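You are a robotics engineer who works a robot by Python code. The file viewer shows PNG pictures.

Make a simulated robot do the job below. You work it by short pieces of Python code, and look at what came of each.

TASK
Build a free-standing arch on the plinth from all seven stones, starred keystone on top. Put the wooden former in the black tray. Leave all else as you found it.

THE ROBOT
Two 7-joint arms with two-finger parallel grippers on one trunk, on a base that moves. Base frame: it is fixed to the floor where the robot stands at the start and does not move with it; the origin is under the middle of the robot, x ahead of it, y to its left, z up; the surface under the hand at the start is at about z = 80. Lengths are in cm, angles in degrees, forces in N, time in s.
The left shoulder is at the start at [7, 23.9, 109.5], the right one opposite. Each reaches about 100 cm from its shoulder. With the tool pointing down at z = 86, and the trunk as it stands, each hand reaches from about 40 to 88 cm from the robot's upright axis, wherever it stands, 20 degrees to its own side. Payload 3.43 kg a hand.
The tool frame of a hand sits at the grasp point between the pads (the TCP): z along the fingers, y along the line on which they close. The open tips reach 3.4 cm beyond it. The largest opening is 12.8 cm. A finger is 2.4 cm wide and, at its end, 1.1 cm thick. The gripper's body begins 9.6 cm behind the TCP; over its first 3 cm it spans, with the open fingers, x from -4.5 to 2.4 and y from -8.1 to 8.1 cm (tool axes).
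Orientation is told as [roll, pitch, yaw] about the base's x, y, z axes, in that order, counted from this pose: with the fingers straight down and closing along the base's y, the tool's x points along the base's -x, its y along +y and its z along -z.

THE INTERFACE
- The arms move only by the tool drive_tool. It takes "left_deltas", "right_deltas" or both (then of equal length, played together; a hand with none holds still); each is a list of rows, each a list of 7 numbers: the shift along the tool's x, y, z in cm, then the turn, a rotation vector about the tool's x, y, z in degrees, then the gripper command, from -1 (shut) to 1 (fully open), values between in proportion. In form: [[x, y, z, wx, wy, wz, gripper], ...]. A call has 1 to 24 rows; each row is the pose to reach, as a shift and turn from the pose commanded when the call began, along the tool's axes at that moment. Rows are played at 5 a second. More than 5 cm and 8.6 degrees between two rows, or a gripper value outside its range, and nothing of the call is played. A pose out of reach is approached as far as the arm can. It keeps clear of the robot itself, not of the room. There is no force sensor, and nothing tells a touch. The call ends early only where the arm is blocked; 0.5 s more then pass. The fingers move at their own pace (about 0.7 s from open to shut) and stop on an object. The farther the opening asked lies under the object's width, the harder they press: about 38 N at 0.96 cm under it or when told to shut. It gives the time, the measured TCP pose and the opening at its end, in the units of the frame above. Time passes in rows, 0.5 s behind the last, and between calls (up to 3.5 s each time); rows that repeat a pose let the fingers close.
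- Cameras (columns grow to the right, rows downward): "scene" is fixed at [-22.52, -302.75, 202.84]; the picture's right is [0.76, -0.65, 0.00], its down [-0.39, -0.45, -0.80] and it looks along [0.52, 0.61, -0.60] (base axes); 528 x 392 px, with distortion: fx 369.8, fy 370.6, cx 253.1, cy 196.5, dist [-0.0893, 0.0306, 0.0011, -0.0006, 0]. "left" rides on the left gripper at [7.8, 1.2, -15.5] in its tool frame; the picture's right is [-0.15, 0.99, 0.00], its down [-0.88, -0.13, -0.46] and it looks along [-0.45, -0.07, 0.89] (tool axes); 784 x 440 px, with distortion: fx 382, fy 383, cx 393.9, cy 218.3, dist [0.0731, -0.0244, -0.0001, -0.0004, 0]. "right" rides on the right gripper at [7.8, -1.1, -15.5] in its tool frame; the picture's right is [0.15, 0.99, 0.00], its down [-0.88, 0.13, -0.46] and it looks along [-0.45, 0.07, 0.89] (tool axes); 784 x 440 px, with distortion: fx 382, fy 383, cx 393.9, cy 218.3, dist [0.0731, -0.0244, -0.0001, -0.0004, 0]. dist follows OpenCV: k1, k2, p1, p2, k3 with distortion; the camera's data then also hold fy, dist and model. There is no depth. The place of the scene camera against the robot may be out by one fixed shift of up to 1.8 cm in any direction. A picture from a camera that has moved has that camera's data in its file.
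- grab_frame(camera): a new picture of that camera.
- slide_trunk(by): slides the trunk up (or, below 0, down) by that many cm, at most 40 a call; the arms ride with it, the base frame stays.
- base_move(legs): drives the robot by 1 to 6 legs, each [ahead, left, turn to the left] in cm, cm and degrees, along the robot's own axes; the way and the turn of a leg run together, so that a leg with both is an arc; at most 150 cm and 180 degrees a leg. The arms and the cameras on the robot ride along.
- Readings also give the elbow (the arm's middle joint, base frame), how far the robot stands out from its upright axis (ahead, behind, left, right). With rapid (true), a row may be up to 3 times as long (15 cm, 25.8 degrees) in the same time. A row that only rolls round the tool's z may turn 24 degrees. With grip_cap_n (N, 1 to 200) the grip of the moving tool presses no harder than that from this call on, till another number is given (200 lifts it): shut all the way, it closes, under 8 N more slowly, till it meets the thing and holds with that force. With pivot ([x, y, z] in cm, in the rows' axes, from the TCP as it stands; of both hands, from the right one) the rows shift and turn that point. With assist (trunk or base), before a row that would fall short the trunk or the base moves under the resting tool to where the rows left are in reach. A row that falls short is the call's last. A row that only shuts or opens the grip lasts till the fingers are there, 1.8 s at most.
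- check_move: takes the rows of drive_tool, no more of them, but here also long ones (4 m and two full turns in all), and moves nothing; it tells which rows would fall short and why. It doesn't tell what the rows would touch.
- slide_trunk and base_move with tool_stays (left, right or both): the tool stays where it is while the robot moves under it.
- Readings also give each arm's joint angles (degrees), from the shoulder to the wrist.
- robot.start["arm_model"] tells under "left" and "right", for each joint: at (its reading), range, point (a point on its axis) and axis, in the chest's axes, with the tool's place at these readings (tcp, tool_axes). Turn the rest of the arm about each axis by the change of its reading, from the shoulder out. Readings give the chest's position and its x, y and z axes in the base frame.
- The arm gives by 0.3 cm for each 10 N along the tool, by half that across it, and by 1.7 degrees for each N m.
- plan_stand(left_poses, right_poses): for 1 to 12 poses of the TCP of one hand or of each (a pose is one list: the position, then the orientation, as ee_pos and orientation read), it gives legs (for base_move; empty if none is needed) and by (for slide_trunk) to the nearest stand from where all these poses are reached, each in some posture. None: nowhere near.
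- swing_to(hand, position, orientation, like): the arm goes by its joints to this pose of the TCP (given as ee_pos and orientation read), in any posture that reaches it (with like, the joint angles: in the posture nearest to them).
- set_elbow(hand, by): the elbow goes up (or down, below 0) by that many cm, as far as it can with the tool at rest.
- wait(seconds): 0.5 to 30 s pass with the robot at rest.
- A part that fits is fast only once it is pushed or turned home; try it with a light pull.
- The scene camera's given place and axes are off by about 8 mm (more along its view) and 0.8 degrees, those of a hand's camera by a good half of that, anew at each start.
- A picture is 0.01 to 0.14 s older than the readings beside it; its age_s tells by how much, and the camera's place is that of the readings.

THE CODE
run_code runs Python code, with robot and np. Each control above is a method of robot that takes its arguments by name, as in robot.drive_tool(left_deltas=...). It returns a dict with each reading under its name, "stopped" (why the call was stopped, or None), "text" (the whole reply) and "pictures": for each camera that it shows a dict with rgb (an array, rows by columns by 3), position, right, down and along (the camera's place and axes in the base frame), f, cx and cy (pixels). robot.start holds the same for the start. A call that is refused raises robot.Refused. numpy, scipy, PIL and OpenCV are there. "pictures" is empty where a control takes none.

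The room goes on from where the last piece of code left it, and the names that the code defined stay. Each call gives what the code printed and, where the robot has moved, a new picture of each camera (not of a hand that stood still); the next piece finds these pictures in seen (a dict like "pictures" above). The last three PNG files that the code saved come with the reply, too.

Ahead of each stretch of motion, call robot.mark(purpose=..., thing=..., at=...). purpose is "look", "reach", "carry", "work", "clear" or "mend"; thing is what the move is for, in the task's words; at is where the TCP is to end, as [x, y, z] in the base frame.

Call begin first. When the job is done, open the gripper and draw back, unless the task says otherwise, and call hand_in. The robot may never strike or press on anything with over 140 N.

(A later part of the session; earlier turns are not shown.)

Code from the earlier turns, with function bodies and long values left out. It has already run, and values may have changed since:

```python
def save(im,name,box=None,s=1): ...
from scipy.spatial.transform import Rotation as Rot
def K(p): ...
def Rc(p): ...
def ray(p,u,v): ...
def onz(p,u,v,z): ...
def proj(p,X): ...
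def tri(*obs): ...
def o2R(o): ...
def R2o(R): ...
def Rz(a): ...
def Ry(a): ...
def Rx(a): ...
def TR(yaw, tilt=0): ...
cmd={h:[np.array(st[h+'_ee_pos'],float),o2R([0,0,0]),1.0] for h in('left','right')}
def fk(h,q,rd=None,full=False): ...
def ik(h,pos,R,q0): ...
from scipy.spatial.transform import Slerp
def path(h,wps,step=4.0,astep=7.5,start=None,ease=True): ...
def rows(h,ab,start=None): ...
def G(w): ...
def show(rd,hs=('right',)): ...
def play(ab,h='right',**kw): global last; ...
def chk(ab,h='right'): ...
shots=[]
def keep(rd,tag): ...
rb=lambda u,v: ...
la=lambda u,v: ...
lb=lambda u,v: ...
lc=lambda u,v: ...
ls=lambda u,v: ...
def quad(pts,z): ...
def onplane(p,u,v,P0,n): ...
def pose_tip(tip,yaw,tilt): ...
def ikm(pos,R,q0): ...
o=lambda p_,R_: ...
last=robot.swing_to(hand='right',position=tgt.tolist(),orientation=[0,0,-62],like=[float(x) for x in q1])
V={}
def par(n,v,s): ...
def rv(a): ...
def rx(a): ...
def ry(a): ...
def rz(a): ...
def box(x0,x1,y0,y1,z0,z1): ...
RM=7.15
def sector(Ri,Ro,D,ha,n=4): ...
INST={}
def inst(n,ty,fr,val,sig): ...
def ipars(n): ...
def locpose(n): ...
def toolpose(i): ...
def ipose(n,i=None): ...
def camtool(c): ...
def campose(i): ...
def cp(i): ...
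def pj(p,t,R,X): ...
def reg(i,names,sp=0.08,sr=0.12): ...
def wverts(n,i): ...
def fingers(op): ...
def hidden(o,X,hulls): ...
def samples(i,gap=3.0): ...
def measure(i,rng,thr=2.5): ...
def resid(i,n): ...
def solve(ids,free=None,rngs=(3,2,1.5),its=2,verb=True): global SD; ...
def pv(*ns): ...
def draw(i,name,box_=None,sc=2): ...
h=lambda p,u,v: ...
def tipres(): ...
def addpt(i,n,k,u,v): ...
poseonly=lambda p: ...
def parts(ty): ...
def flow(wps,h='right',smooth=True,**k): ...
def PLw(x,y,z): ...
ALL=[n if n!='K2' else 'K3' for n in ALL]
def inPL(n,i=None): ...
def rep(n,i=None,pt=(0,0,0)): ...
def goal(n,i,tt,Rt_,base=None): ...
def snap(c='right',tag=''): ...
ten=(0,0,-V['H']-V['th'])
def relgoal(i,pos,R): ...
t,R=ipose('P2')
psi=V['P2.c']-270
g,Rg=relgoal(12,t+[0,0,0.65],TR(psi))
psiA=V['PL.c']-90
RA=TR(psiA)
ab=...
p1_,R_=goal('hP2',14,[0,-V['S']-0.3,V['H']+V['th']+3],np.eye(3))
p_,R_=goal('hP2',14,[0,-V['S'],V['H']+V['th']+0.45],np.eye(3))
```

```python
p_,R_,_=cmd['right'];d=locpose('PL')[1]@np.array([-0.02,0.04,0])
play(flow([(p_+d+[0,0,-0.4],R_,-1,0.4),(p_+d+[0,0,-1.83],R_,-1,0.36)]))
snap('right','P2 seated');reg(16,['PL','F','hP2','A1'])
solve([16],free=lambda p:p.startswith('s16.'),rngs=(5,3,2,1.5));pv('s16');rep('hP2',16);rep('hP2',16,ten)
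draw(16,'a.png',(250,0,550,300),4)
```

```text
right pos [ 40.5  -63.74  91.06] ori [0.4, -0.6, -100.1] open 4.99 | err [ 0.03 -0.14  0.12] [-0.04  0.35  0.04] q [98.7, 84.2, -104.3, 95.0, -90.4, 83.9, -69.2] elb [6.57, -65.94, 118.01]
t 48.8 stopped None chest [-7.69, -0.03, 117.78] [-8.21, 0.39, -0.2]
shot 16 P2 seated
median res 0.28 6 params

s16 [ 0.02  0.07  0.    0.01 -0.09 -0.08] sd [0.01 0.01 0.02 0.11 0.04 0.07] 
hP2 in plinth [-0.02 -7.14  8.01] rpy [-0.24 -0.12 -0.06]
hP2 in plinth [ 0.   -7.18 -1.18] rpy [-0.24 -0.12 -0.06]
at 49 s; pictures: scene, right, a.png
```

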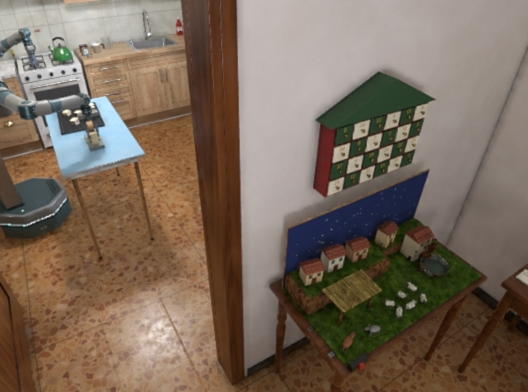

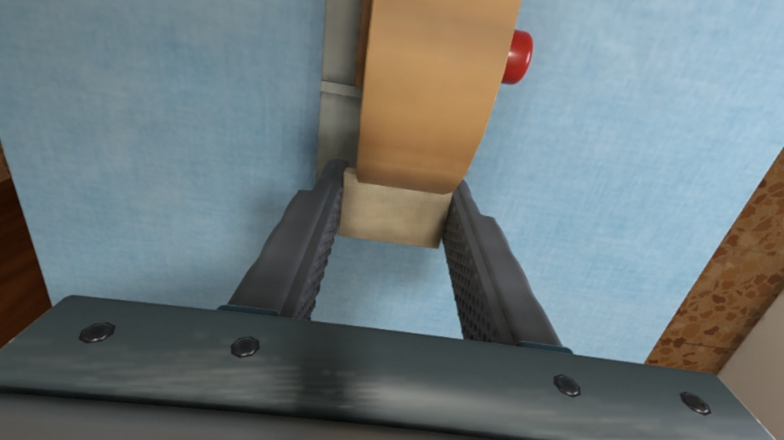

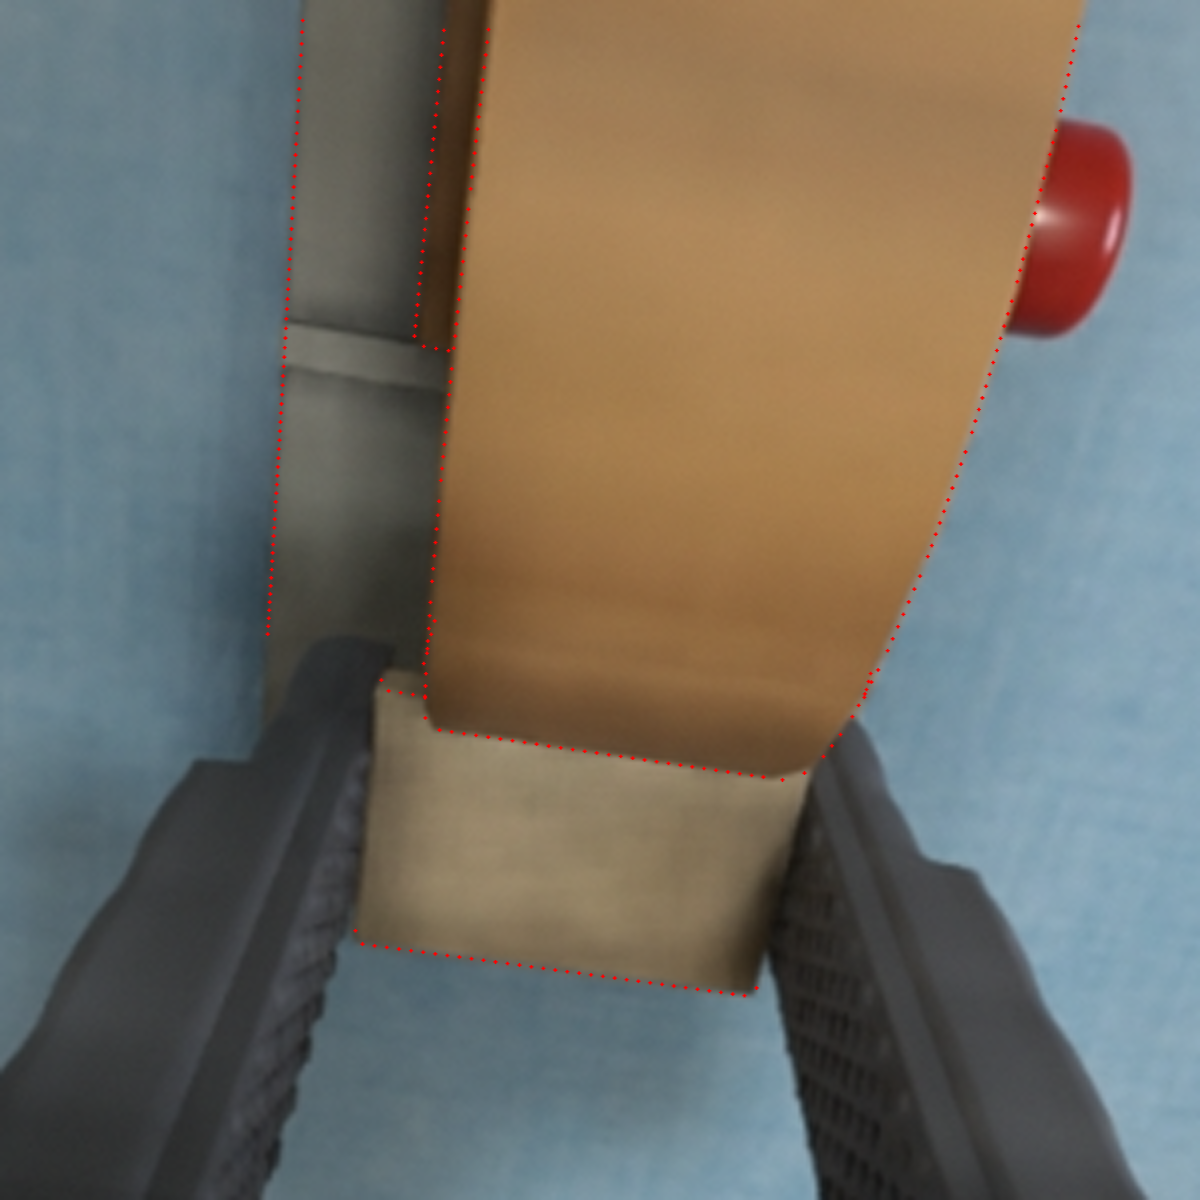

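```python
inst('A2','pier','plinth',[-0.02,-7.15,V['H'],0,0,0],[.1,.1,0.03,0,0,1.5])
def grasp(n,psi,tilt,deep=0.9):
    t,_=ipose(n);R=TR(psi,tilt);return t+R[:,2]*(deep-3.4),R
def placepose(phi,tilt,deep=0.9,dr=0):
    c=PLw(0,(RM+dr)*np.sin(np.radians(phi)),V['H']+(RM+dr)*np.cos(np.radians(phi)));R=TR(V['PL.c']-90,tilt);return c+R[:,2]*(deep-3.4),R
def track(ab):
    q=np.array(last['right_joint angles']);o=[]
    for p_,R_,_ in ab:
        q,e=ik('right',p_,R_,q);o.append((q,e,fk('right',q,full=True)[2][3]))
    return o
def summ(ab):
    o=track(ab);el=np.array([x[2] for x in o]);print('n',len(ab),'end q',o[-1][0].round(0),'maxerr',round(max(x[1] for x in o),2),'elbow end',el[-1].round(0),'lowest',el[el[:,2].argmin()].round(0))
p_,R_,_=cmd['right']
for n,psi,tilt in(('V1',V['V1.c']-270,-36),('V2',V['V2.c']-270,36),('V2',V['V2.c']-90,36)):
    g,Rg=grasp(n,psi,tilt);pre=g-Rg[:,2]*4+[0,0,5]
    ab=flow([(p_+[0,0,12],R_,0,3),(PLw(0,10,21),R_,0,4.5),(pre,Rg,0,4.5),(g,Rg,0,2)]);print(n,psi,g);summ(ab);chk(ab)
```

```text
V1 -144.66616867883624 [48.23 -4.38 84.41]
n 25 end q [  75.   35.  -96.  125. -141.   66.   64.] maxerr 0.0 elbow end [ 34. -46. 108.] lowest [ 34. -46. 108.]
every row is in reach
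V2 -146.60227025917197 [43.68  4.67 84.41]
n 27 end q [  86.   -5. -109.   64.  -65.  101.   35.] maxerr 0.0 elbow end [ 41. -17. 114.] lowest [ 41. -17. 114.]
every row is in reach
V2 33.39772974082801 [41.23  3.05 84.41]
n 34 end q [  87.   19. -114.  130. -147.   72.  -87.] maxerr 0.0 elbow end [ 40. -35. 114.] lowest [ 40. -35. 114.]
every row is in reach
at 49 s; pictures: scene
```

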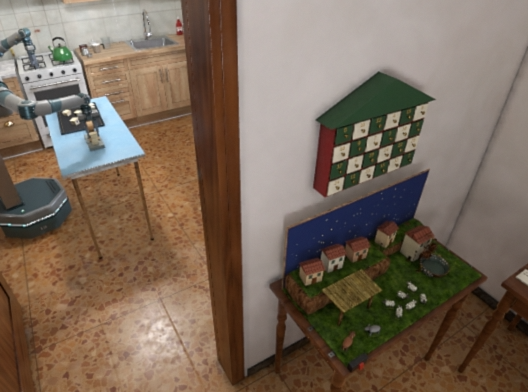

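```python
p_,R_,_=cmd['right']
robot.mark(purpose='clear',thing='second pier stone',at=(p_+[0,0,12]).tolist())
play([(p_,R_,G(7.4))])
psi=V['V1.c']-270;g,Rg=grasp('V1',psi,-36);pre=g-Rg[:,2]*3+[0,0,4.5]
robot.mark(purpose='reach',thing='first wedge stone',at=g.tolist())
play(flow([(p_+[0,0,5],R_,G(7.4),2.5),(p_+[0,0,11.5],R_,G(7.4),3.5),(PLw(0,10,21),TR(-108,-5),G(7.2),4.5),(pre+[-1,-5,4],TR(psi+3,-33),G(6.8),4.5),(pre,Rg,G(6.8),2.5)]))
snap('right','above V1');reg(17,ALL)
solve([17],free=lambda p:p.startswith('s17.'),rngs=(5,3,2));pv('s17')
draw(17,'a.png')
```

```text
right pos [ 40.52 -63.73  91.03] ori [0.3, -0.5, -100.1] open 7.37 | err [ 0.05 -0.13  0.09] [0.08 0.43 0.04] q [98.6, 84.2, -104.3, 94.9, -90.3, 83.9, -69.3] elb [6.57, -65.94, 118.01]
t 49.6 stopped None chest [-7.71, -0.01, 117.78] [-8.21, 0.39, -0.2]
right pos [46.97 -5.32 91.3 ] ori [0.1, 35.8, -144.8] open 6.85 | err [ 0.18  0.08 -0.03] [-0.18  0.12 -0.19] q [86.8, 36.8, -99.4, 131.5, -133.1, 67.4, 69.0] elb [35.1, -47.15, 114.89]
t 55.1 stopped None chest [-7.54, 0.21, 117.59] [-8.21, 0.39, -0.2]
shot 17 above V1
median res 0.101 6 params

s17 [ 0.05 -0.01 -0.06  0.01  0.1   0.02] sd [0.01 0.02 0.02 0.09 0.06 0.03]
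at 55 s; pictures: scene, right, a.png
```

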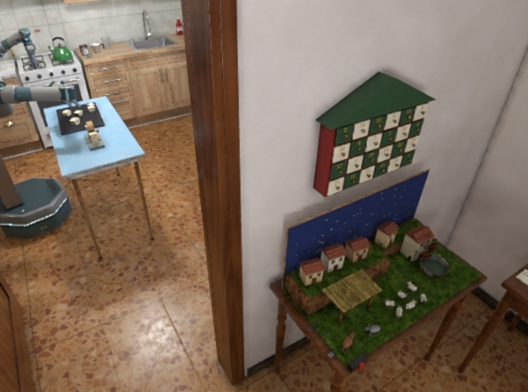

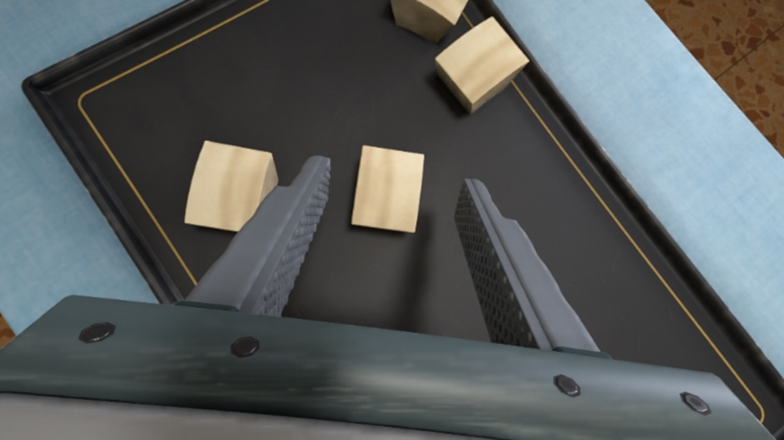

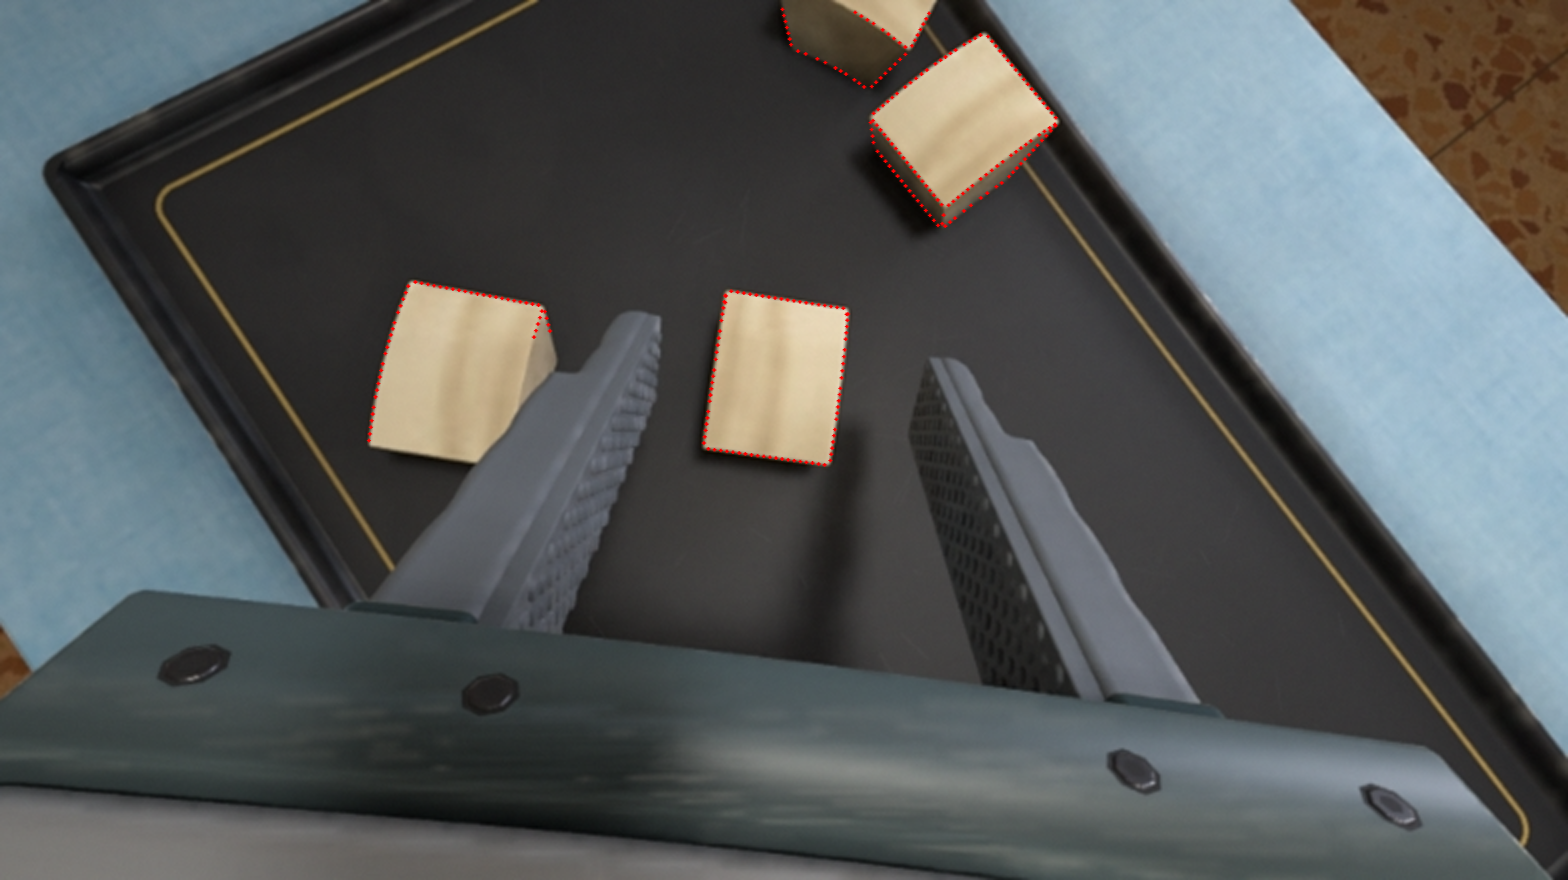

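```python
solve(range(18),rngs=(2,1.5));pv('right','V1','PL');pv('zt','H','S','Ri','Ro','Rf','zf')
psi=V['V1.c']-270;g,Rg=relgoal(17,*grasp('V1',psi,-36))
robot.mark(purpose='reach',thing='first wedge stone',at=g.tolist())
play(flow([(g+[0,0,1.5]-Rg[:,2]*0.6,Rg,G(6.5),2),(g,Rg,G(6.2),1.1)])+[(g,Rg,-1)])
snap('right','V1 gripped')
inst('hV1','vous','tool',[0,0,-2.5,-36,0,0],[.05,.2,.2,1,1,.5]);ALL.remove('V1');reg(18,ALL+['hV1'])
solve([18],free=lambda p:p.split('.')[0] in('hV1','s18'),rngs=(5,3,2,1.5));pv('hV1','s18')
draw(18,'a.png')
```

```text
median res 0.155 199 params

right [-0.11  0.05  0.08  0.33  0.25 -0.46] sd [0.03 0.03 0.08 0.05 0.05 0.06] 
V1 [ 49.42  -3.53   0.     0.     0.   125.33] sd [0.04 0.04 0.   0.   0.   0.1 ] 
PL [ 41.8  -56.66  82.19   0.     0.   -10.15] sd [0.04 0.04 0.12 0.   0.   0.06] 
zt=80.47(0.09) H=7.94(0.02) S=7.14(0.02) Ri=5.50(0.02) Ro=8.74(0.02) Rf=5.43(0.02) zf=8.05(0.06) 
right pos [48.18 -4.22 84.37] ori [0.1, 35.7, -144.7] open 4.19 | err [-0.    0.09 -0.  ] [-0.24  0.2  -0.09] q [80.5, 34.2, -103.2, 125.5, -141.4, 63.5, 69.5] elb [35.67, -45.22, 110.87]
t 58.0 stopped None chest [-7.52, 0.15, 117.49] [-8.21, 0.39, -0.2]
shot 18 V1 gripped
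median res 0.134 12 params

hV1 [ -0.     0.03  -2.52 -36.3   -0.07   0.02] sd [0.01 0.02 0.06 0.76 0.59 0.3 ] 
s18 [ 0.01 -0.03  0.07  0.02  0.04  0.03] sd [0.01 0.01 0.01 0.09 0.07 0.03]
at 58 s; pictures: scene, right, a.png
```

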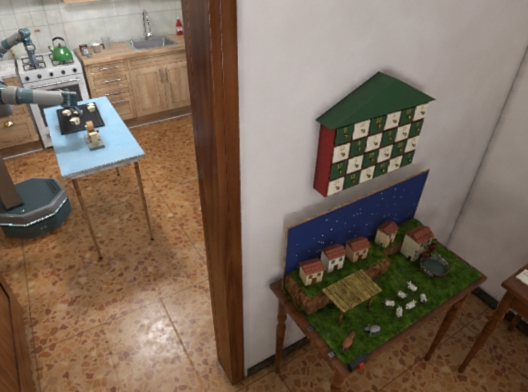

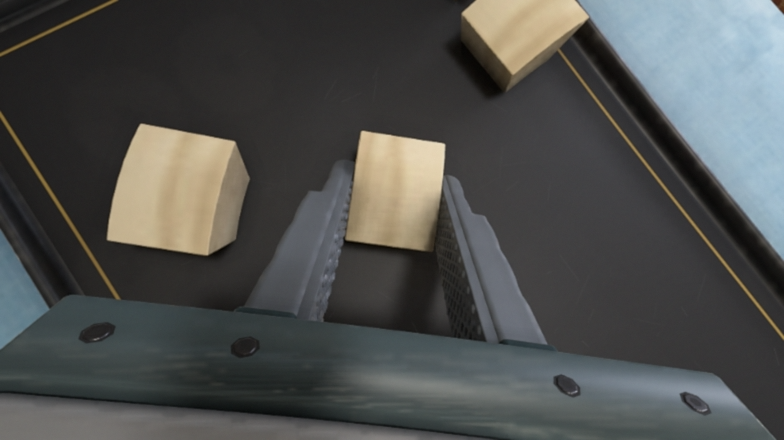

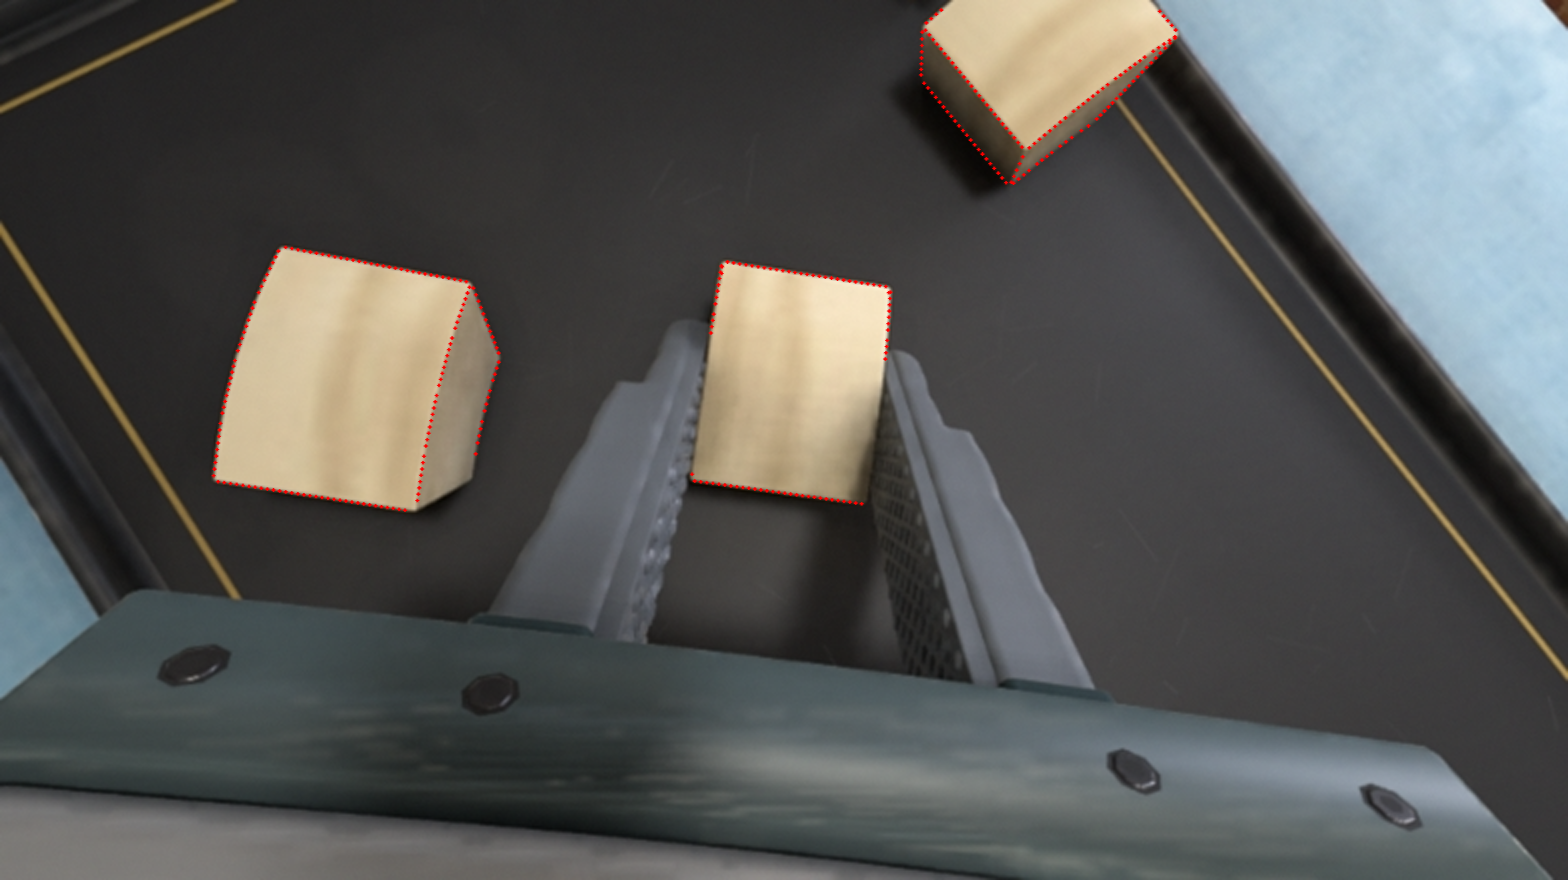

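```python
def held(hn,src,i):
    t,R=ipose(src);tp,tR=toolpose(i);Rb=tR@rz(90)@np.diag([1.,-1,-1]);tl=Rb.T@(t-tp);Rl=Rb.T@R
    if Rl[0,0]<0: Rl=Rl@rz(180)
    e=Rot.from_matrix(Rl).as_euler('xyz',degrees=True);print('from tray',tl,e)
    inst(hn,INST[src]['ty'],'tool',[0,tl[1],tl[2],e[0],0,0],[.03,.06,.06,.4,.3,.3])
def seat(phi,dy=0,dz=0,dr=0,dx=0):
    a=np.radians(phi);return [dx,(RM+dr)*np.sin(a)+dy,V['H']+(RM+dr)*np.cos(a)+dz],rx(-phi)
held('hV1','V1',18)
g,Rg,_=cmd['right']
pp,Rp=goal('hV1',18,*seat(72,dy=1.0,dz=2.0));print(pp,R2o(Rp))
ab=flow([(g+[0,0,3],Rg,-1,1.5),(g+[0,-2,9],Slerp([0,1],Rot.from_matrix([Rg,Rp]))(0.1).as_matrix(),-1,3),(pp+[1,6,3],Slerp([0,1],Rot.from_matrix([Rg,Rp]))(0.95).as_matrix(),-1,4),(pp,Rp,-1,2)]);summ(ab);chk(ab)
robot.mark(purpose='carry',thing='first wedge stone onto the near pier',at=goal('hV1',18,*seat(72))[0].tolist())
play(ab)
ARCH=['PL','F','A1','A2']
snap('right','V1 over seat');reg(19,ARCH+['hV1'])
solve([19],free=lambda p:p.startswith('s19.'),rngs=(5,3));solve(range(20),rngs=(2,1.5));pv('right','PL','F','A1','A2','hV1','s19');rep('hV1',19);print(seat(72)[0])
draw(19,'a.png',(220,0,580,340),4)
```

```text
from tray [ 0.1   0.01 -2.56] [-35.74  -0.01   0.05]
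[ 43.45 -47.58  96.35] [  -0.03  -36.   -100.08]
n 21 end q [ 111.   56. -122.  114. -101.  105.  -26.] maxerr 0.0 elbow end [ 24. -58. 125.] lowest [ 35. -45. 111.]
every row is in reach
right pos [ 43.5  -47.84  96.27] ori [0.1, -36.0, -100.2] open 4.19 | err [ 0.05 -0.26 -0.08] [-0.02 -0.1  -0.04] q [111.4, 56.4, -122.6, 114.0, -100.8, 104.6, -25.8] elb [23.96, -58.1, 125.67]
t 62.6 stopped None chest [-7.5, 0.08, 117.85] [-8.21, 0.39, -0.2]
shot 19 V1 over seat
median res 0.354 6 params
median res 0.158 225 params

right [-0.1   0.06  0.03  0.34  0.27 -0.43] sd [0.03 0.02 0.05 0.04 0.05 0.05] 
PL [ 41.78 -56.67  82.22   0.     0.   -10.16] sd [0.03 0.04 0.07 0.   0.   0.05] 
F [-0.03  0.    0.    0.    0.   -0.07] sd [0.02 0.01 0.   0.   0.   0.07] 
A1 [-0.09  7.11  7.93  0.    0.    0.49] sd [0.02 0.05 0.03 0.   0.   0.34] 
A2 [ 0.   -7.15  7.95  0.    0.    0.06] sd [0.05 0.09 0.03 0.   0.   1.37] 
hV1 [ -0.     0.02  -2.54 -35.78   0.06   0.06] sd [0.02 0.03 0.05 0.37 0.26 0.18] 
s19 [ 0.07  0.13 -0.04  0.07 -0.17 -0.02] sd [0.03 0.06 0.04 0.1  0.06 0.08] 
hV1 in plinth [ 0.23  7.61 11.91] rpy [-71.69  -0.13   0.25]
[0, np.float64(6.800054091510348), np.float64(10.160142231484613)]
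at 63 s; pictures: scene, right, a.png
```

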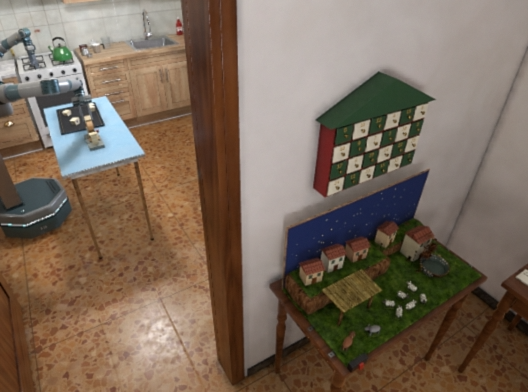

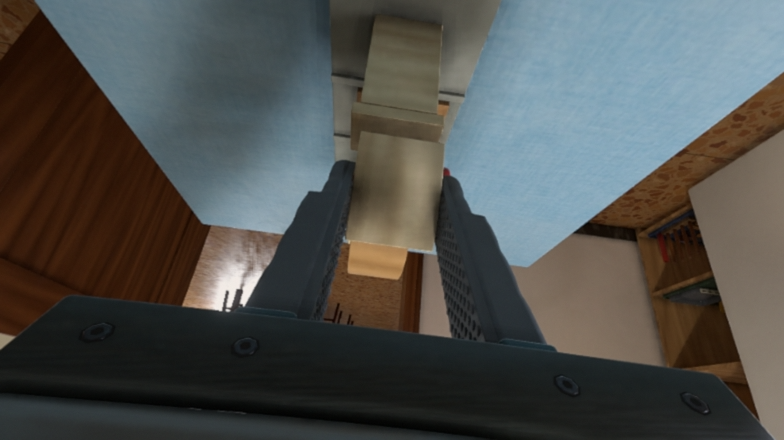

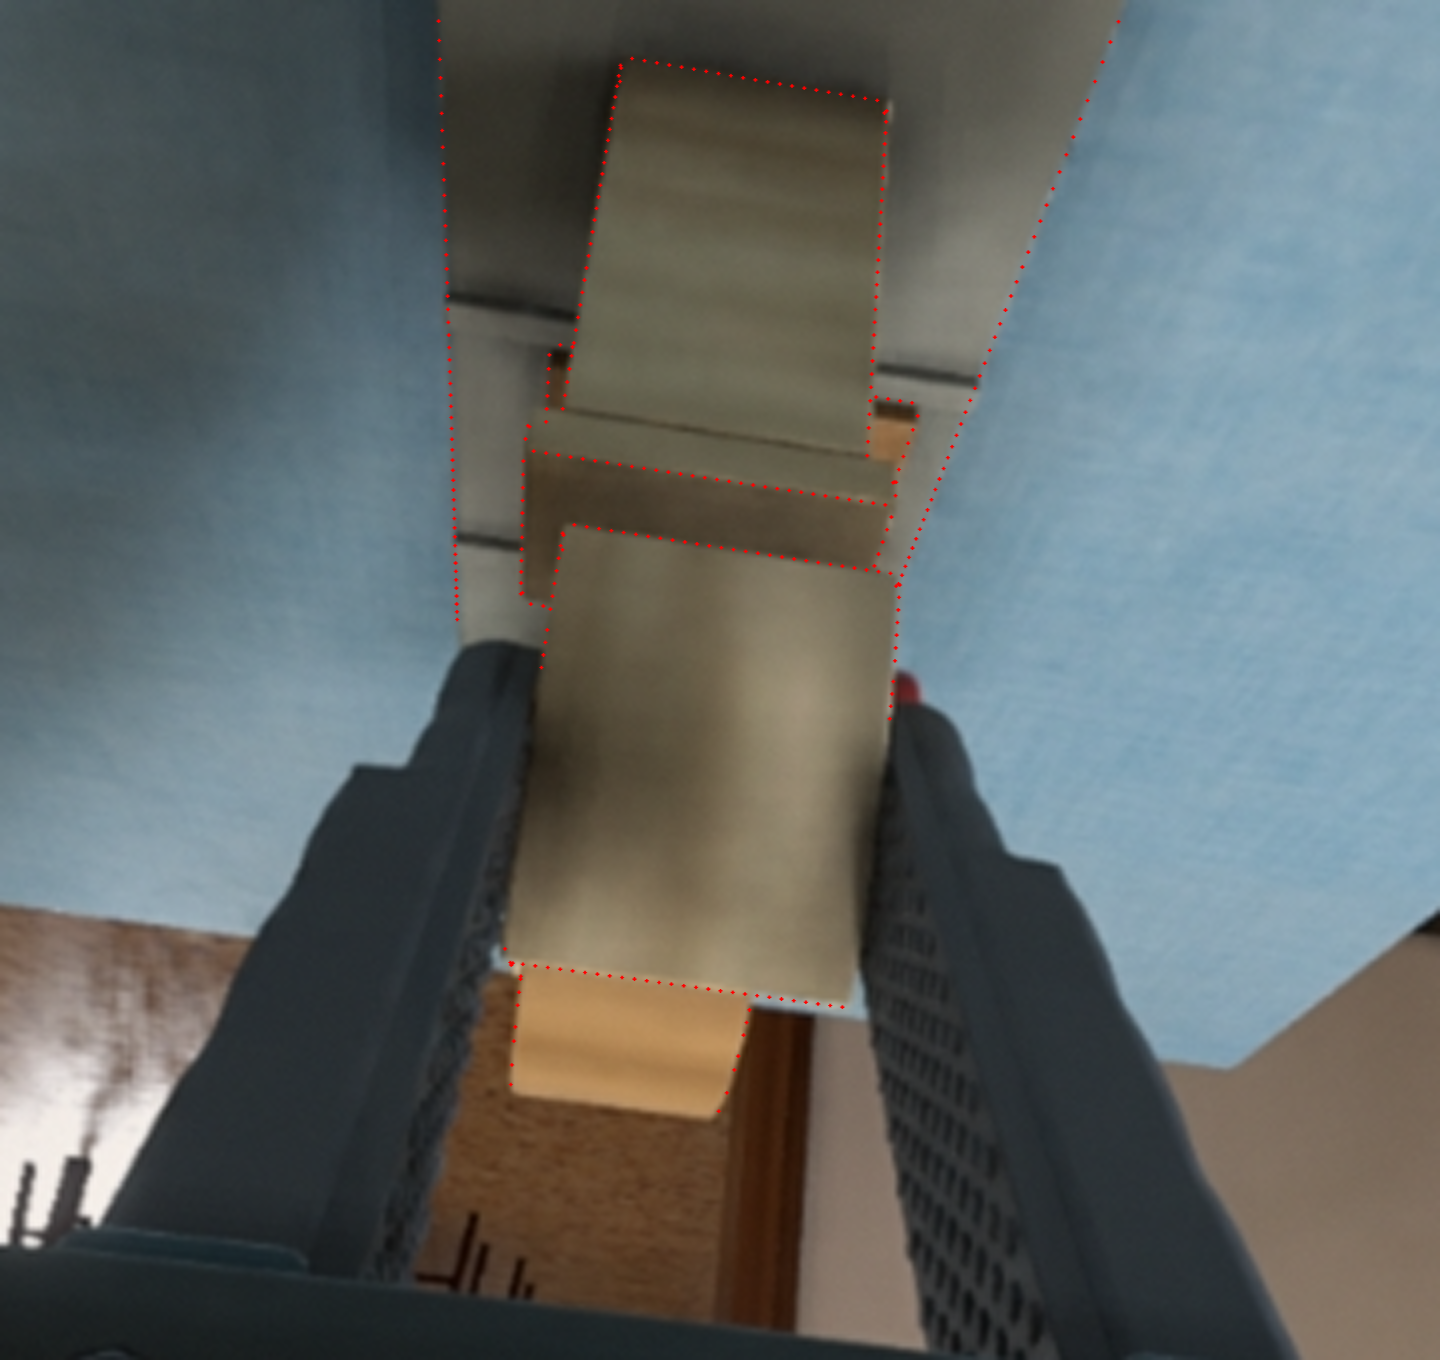

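```python
p1_,R_=goal('hV1',19,*seat(72,dy=0.12,dz=0.45,dx=-0.05));p_,R_=goal('hV1',19,*seat(72,dy=0.02,dz=0.02,dx=-0.05))
play(flow([(p1_,R_,-1,0.6),(p_,R_,-1,0.25)]))
snap('right','V1 on seat');reg(20,ARCH+['hV1'])
solve([20],free=lambda p:p.startswith('s20.'),rngs=(5,3,2,1.5));pv('s20');rep('hV1',20);print(seat(72)[0])
draw(20,'a.png',(220,0,580,340),4)
```

```text
right pos [ 43.1  -48.44  94.55] ori [-0.3, -36.4, -100.1] open 4.19 | err [ 0.05 -0.15 -0.06] [-0.07  0.1   0.07] q [111.1, 56.5, -124.8, 114.3, -101.8, 102.9, -25.3] elb [23.77, -58.07, 125.01]
t 64.3 stopped None chest [-7.52, -0.03, 117.53] [-8.21, 0.39, -0.2]
shot 20 V1 on seat
median res 0.295 6 params

s20 [-0.04  0.16 -0.18  0.05 -0.1   0.1 ] sd [0.01 0.02 0.02 0.08 0.04 0.05] 
hV1 in plinth [-0.15  6.96 10.22] rpy [-72.07   0.19   0.16]
[0, np.float64(6.800054091510348), np.float64(10.160142231484613)]
at 64 s; pictures: scene, right, a.png
```

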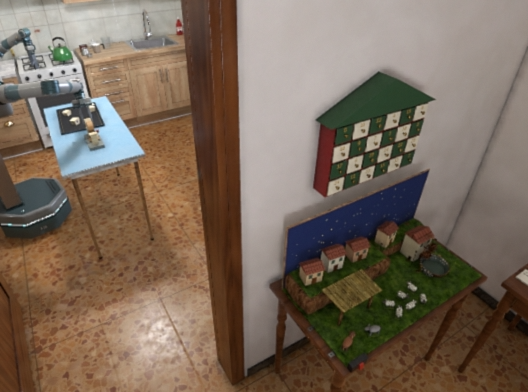

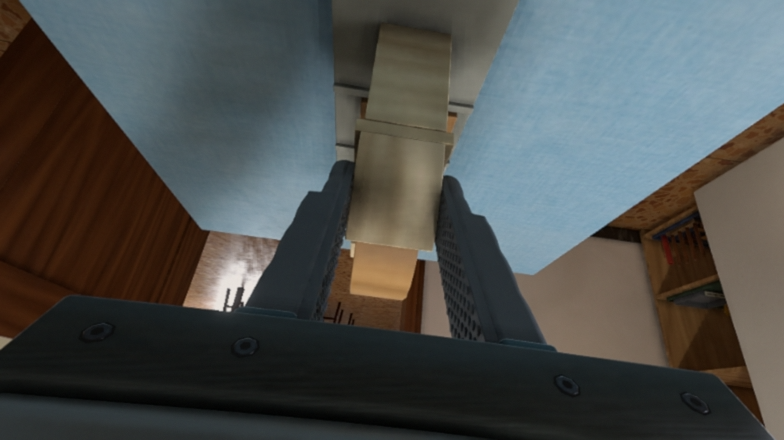

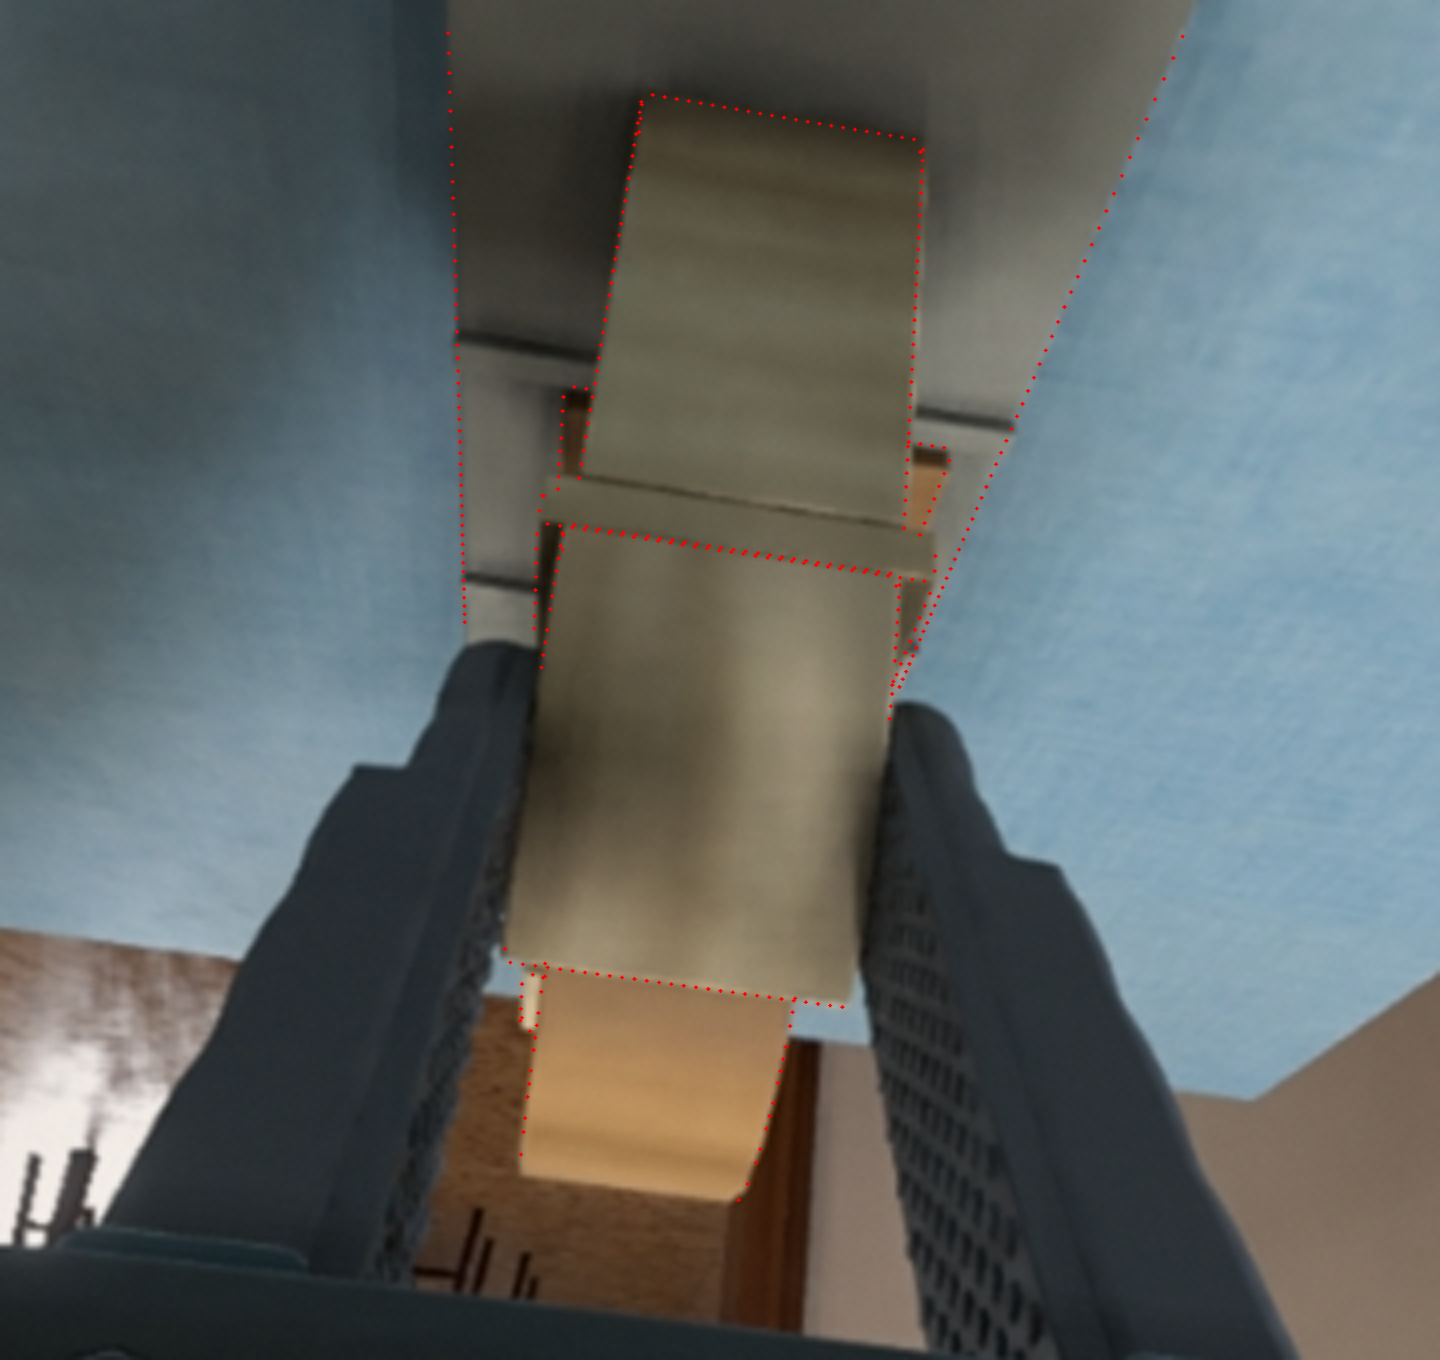

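```python
solve(range(21),rngs=(2,1.5));pv('s20','s19','A1','hV1');pv('H','S','Ri','Ro','Rf','zf','W');rep('hV1',20);print(np.array(seat(72)[0]))
t,_=inPL('hV1',20);d=np.array(seat(72,dy=-0.02,dz=-0.01,dx=-0.06)[0])-t;print(d)
p_,R_,_=cmd['right'];p_=p_+locpose('PL')[1]@d
play([(p_,R_,-1)]*2)
snap('right','V1 flush');reg(21,ARCH+['hV1'])
solve([21],free=lambda p:p.startswith('s21.'),rngs=(3,2,1.5));pv('s21');rep('hV1',21)
draw(21,'a.png',(300,60,500,310),5)
```

```text
median res 0.164 231 params

s20 [-0.04  0.12 -0.14  0.06 -0.08  0.06] sd [0.03 0.05 0.04 0.09 0.06 0.07] 
s19 [ 0.07  0.08 -0.01  0.08 -0.15 -0.06] sd [0.03 0.05 0.04 0.09 0.06 0.07] 
A1 [-0.08  7.09  7.93  0.    0.    0.54] sd [0.02 0.04 0.03 0.   0.   0.26] 
hV1 [ -0.     0.03  -2.52 -35.84   0.07   0.11] sd [0.02 0.03 0.05 0.36 0.26 0.17] 
H=7.96(0.02) S=7.14(0.01) Ri=5.51(0.02) Ro=8.75(0.02) Rf=5.43(0.02) zf=8.04(0.05) W=3.29(0.01) 
hV1 in plinth [-0.14  6.93 10.2 ] rpy [-72.13   0.25   0.15]
[ 0.    6.8  10.17]
[ 0.08 -0.15 -0.05]
right pos [ 43.25 -48.62  94.6 ] ori [-0.2, -36.4, -100.1] open 4.19 | err [ 0.14 -0.16  0.04] [-0.09  0.03  0.13] q [111.1, 56.7, -124.9, 114.1, -102.0, 102.8, -25.6] elb [23.71, -58.43, 125.39]
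t 64.8 stopped None chest [-7.53, -0.02, 117.53] [-8.21, 0.39, -0.2]
shot 21 V1 flush
median res 0.308 6 params

s21 [-0.05  0.13 -0.11  0.04 -0.13  0.05] sd [0.01 0.02 0.02 0.08 0.04 0.05] 
hV1 in plinth [-0.08  6.75 10.2 ] rpy [-72.1    0.21   0.19]
at 65 s; pictures: scene, a.png
```

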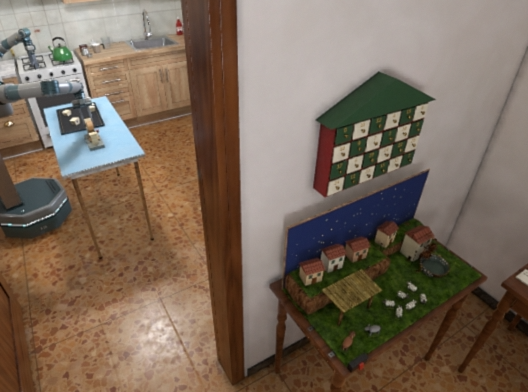

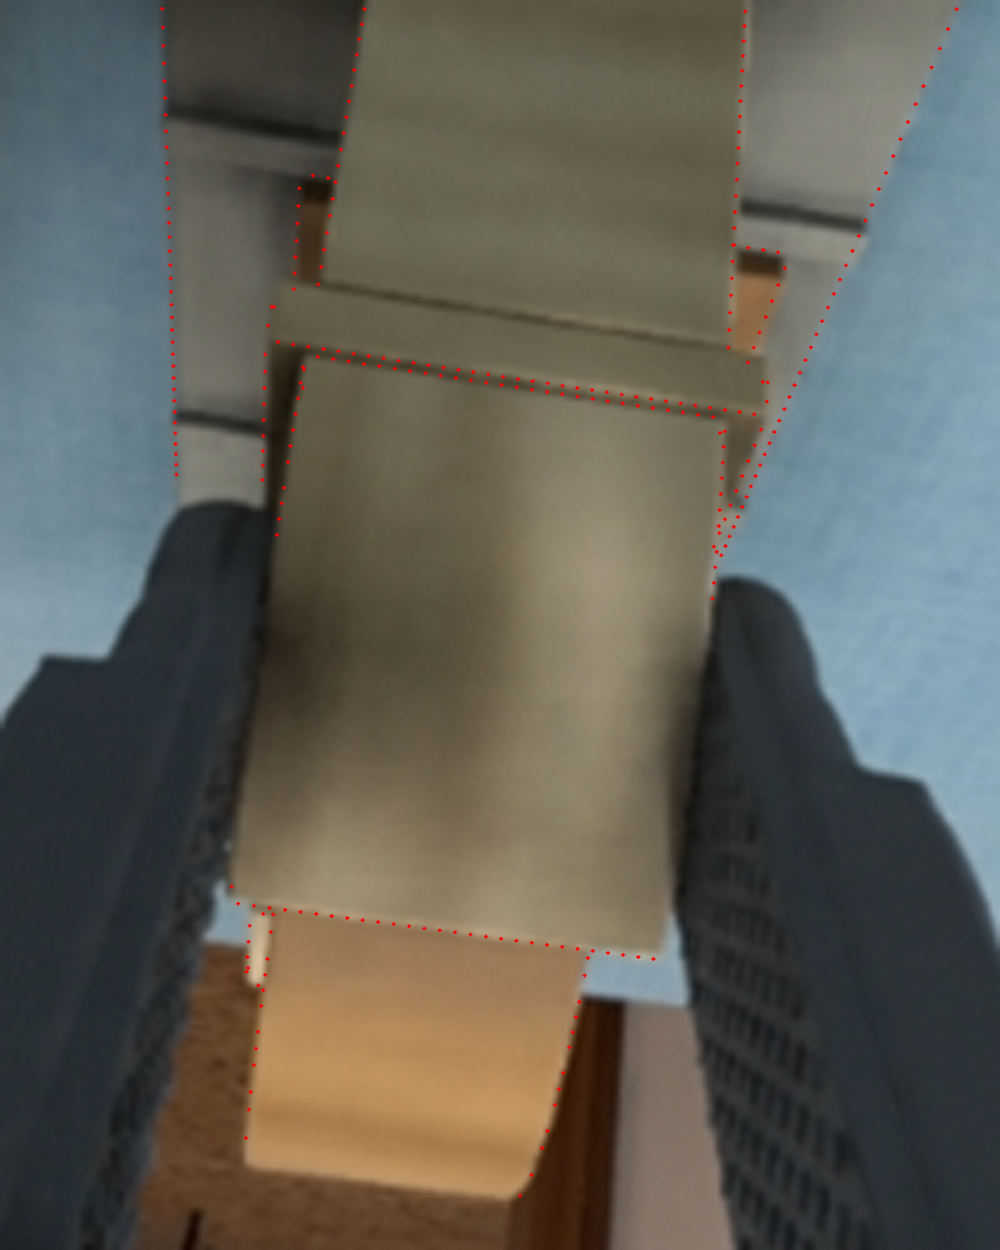

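```python
def toarch(n,hn,i,dz=0):
    t,R=inPL(hn,i);e=Rot.from_matrix(R).as_euler('xyz',degrees=True);inst(n,INST[hn]['ty'],'plinth',[t[0],t[1],t[2]+dz,*e],[.1,.1,.06,.7,.3,.7])
p_,R_,_=cmd['right']
robot.mark(purpose='clear',thing='first wedge stone',at=(p_-R_[:,2]*5).tolist())
play([(p_,R_,G(6.6))])
toarch('B1','hV1',21,-0.03);ARCH.append('B1')
snap('right','V1 released');reg(22,ARCH)
solve([22],free=lambda p:p.split('.')[0] in('s22','B1'),rngs=(3,2,1.5));pv('s22','B1')
draw(22,'a.png',(300,60,500,310),4)
```

```text
right pos [ 43.23 -48.61  94.38] ori [-0.3, -36.4, -100.1] open 6.59 | err [ 0.12 -0.15 -0.18] [-0.07  0.1   0.07] q [111.0, 56.6, -124.8, 114.0, -101.9, 102.8, -25.6] elb [23.62, -58.33, 125.01]
t 66.1 stopped None chest [-7.53, -0.02, 117.53] [-8.21, 0.39, -0.2]
shot 22 V1 released
median res 0.273 12 params

s22 [-0.02 -0.09 -0.1  -0.13 -0.12  0.07] sd [0.01 0.02 0.02 0.06 0.04 0.04] 
B1 [ -0.11   6.83  10.17 -70.88   0.07  -0.47] sd [0.01 0.03 0.02 0.47 0.19 0.44]
at 66 s; pictures: scene, right, a.png
```

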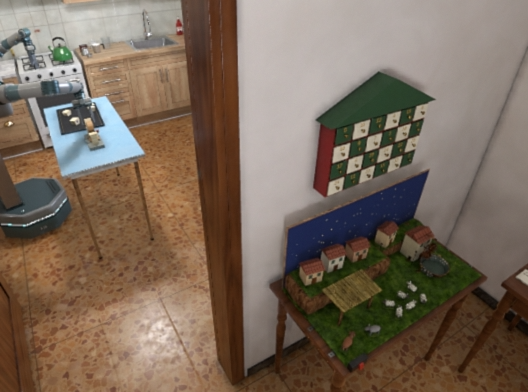

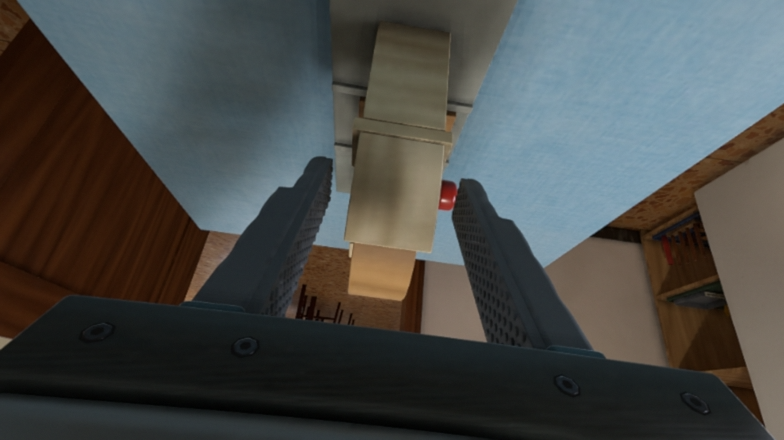

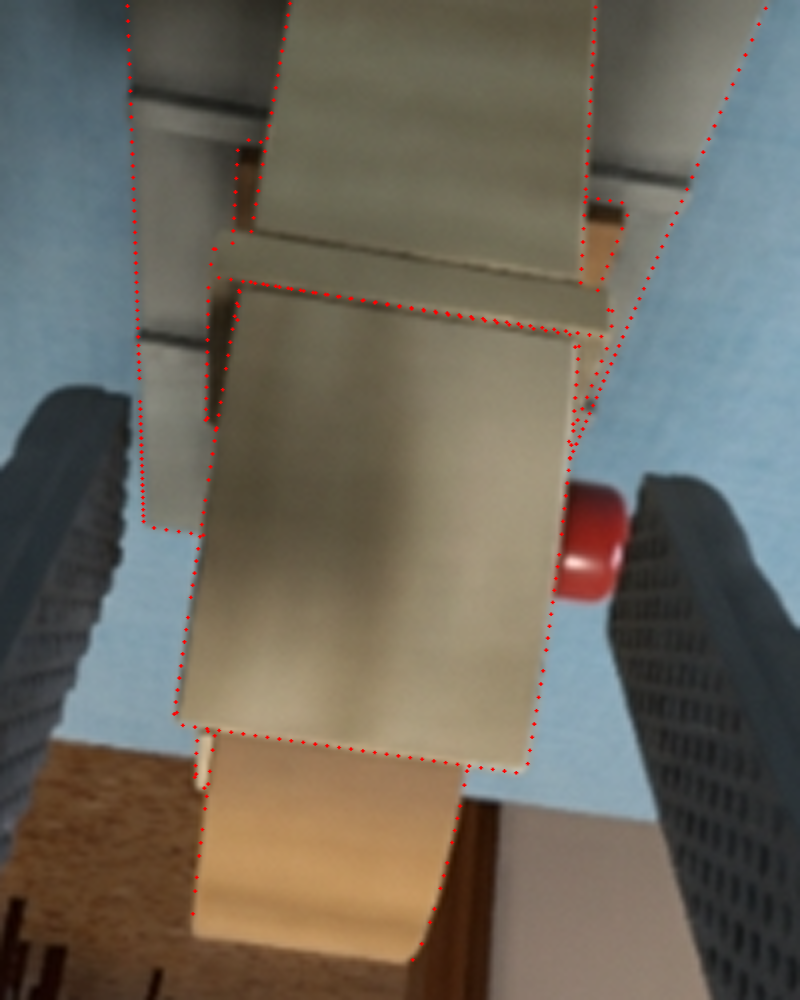

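```python
inst('B1','vous','plinth',[-0.09,6.75,10.17,-72,0,0],[.1,.04,.02,.05,.05,.7])
p_,R_,_=cmd['right']
psi=V['V2.c']-270;g,Rg=grasp('V2',psi,36);pre=g-Rg[:,2]*3+[0,0,4.5]
ab=flow([(p_-R_[:,2]*4.5,R_,G(6.6),2),(p_-R_[:,2]*5+[1,7,0],TR(-104,36),G(6.6),3.5),(pre+[-1,-5,3],TR(psi+3,36),G(6.8),4.5),(pre,Rg,G(6.8),2.5)]);summ(ab);chk(ab+[(g,Rg,0)])
robot.mark(purpose='reach',thing='second wedge stone',at=g.tolist())
play(ab)
snap('right','above V2');reg(23,ALL)
solve([23],free=lambda p:p.startswith('s23.'),rngs=(5,3,2));pv('s23')
draw(23,'a.png')
```

```text
n 20 end q [  94.   -7. -111.   63.  -56.  103.   33.] maxerr 0.0 elbow end [ 41. -15. 120.] lowest [ 41. -15. 120.]
every row is in reach
right pos [45.06  5.66 91.24] ori [0.2, -36.1, -146.5] open 6.82 | err [-0.1   0.01 -0.13] [-0.19 -0.01  0.24] q [95.4, -7.5, -113.1, 63.8, -54.6, 101.7, 32.7] elb [40.7, -15.68, 120.42]
t 70.7 stopped None chest [-7.59, 0.14, 117.89] [-8.21, 0.39, -0.2]
shot 23 above V2
median res 0.206 6 params

s23 [ 0.13  0.16 -0.04 -0.1  -0.16  0.02] sd [0.02 0.01 0.01 0.02 0.08 0.01]
at 71 s; pictures: scene, right, a.png
```

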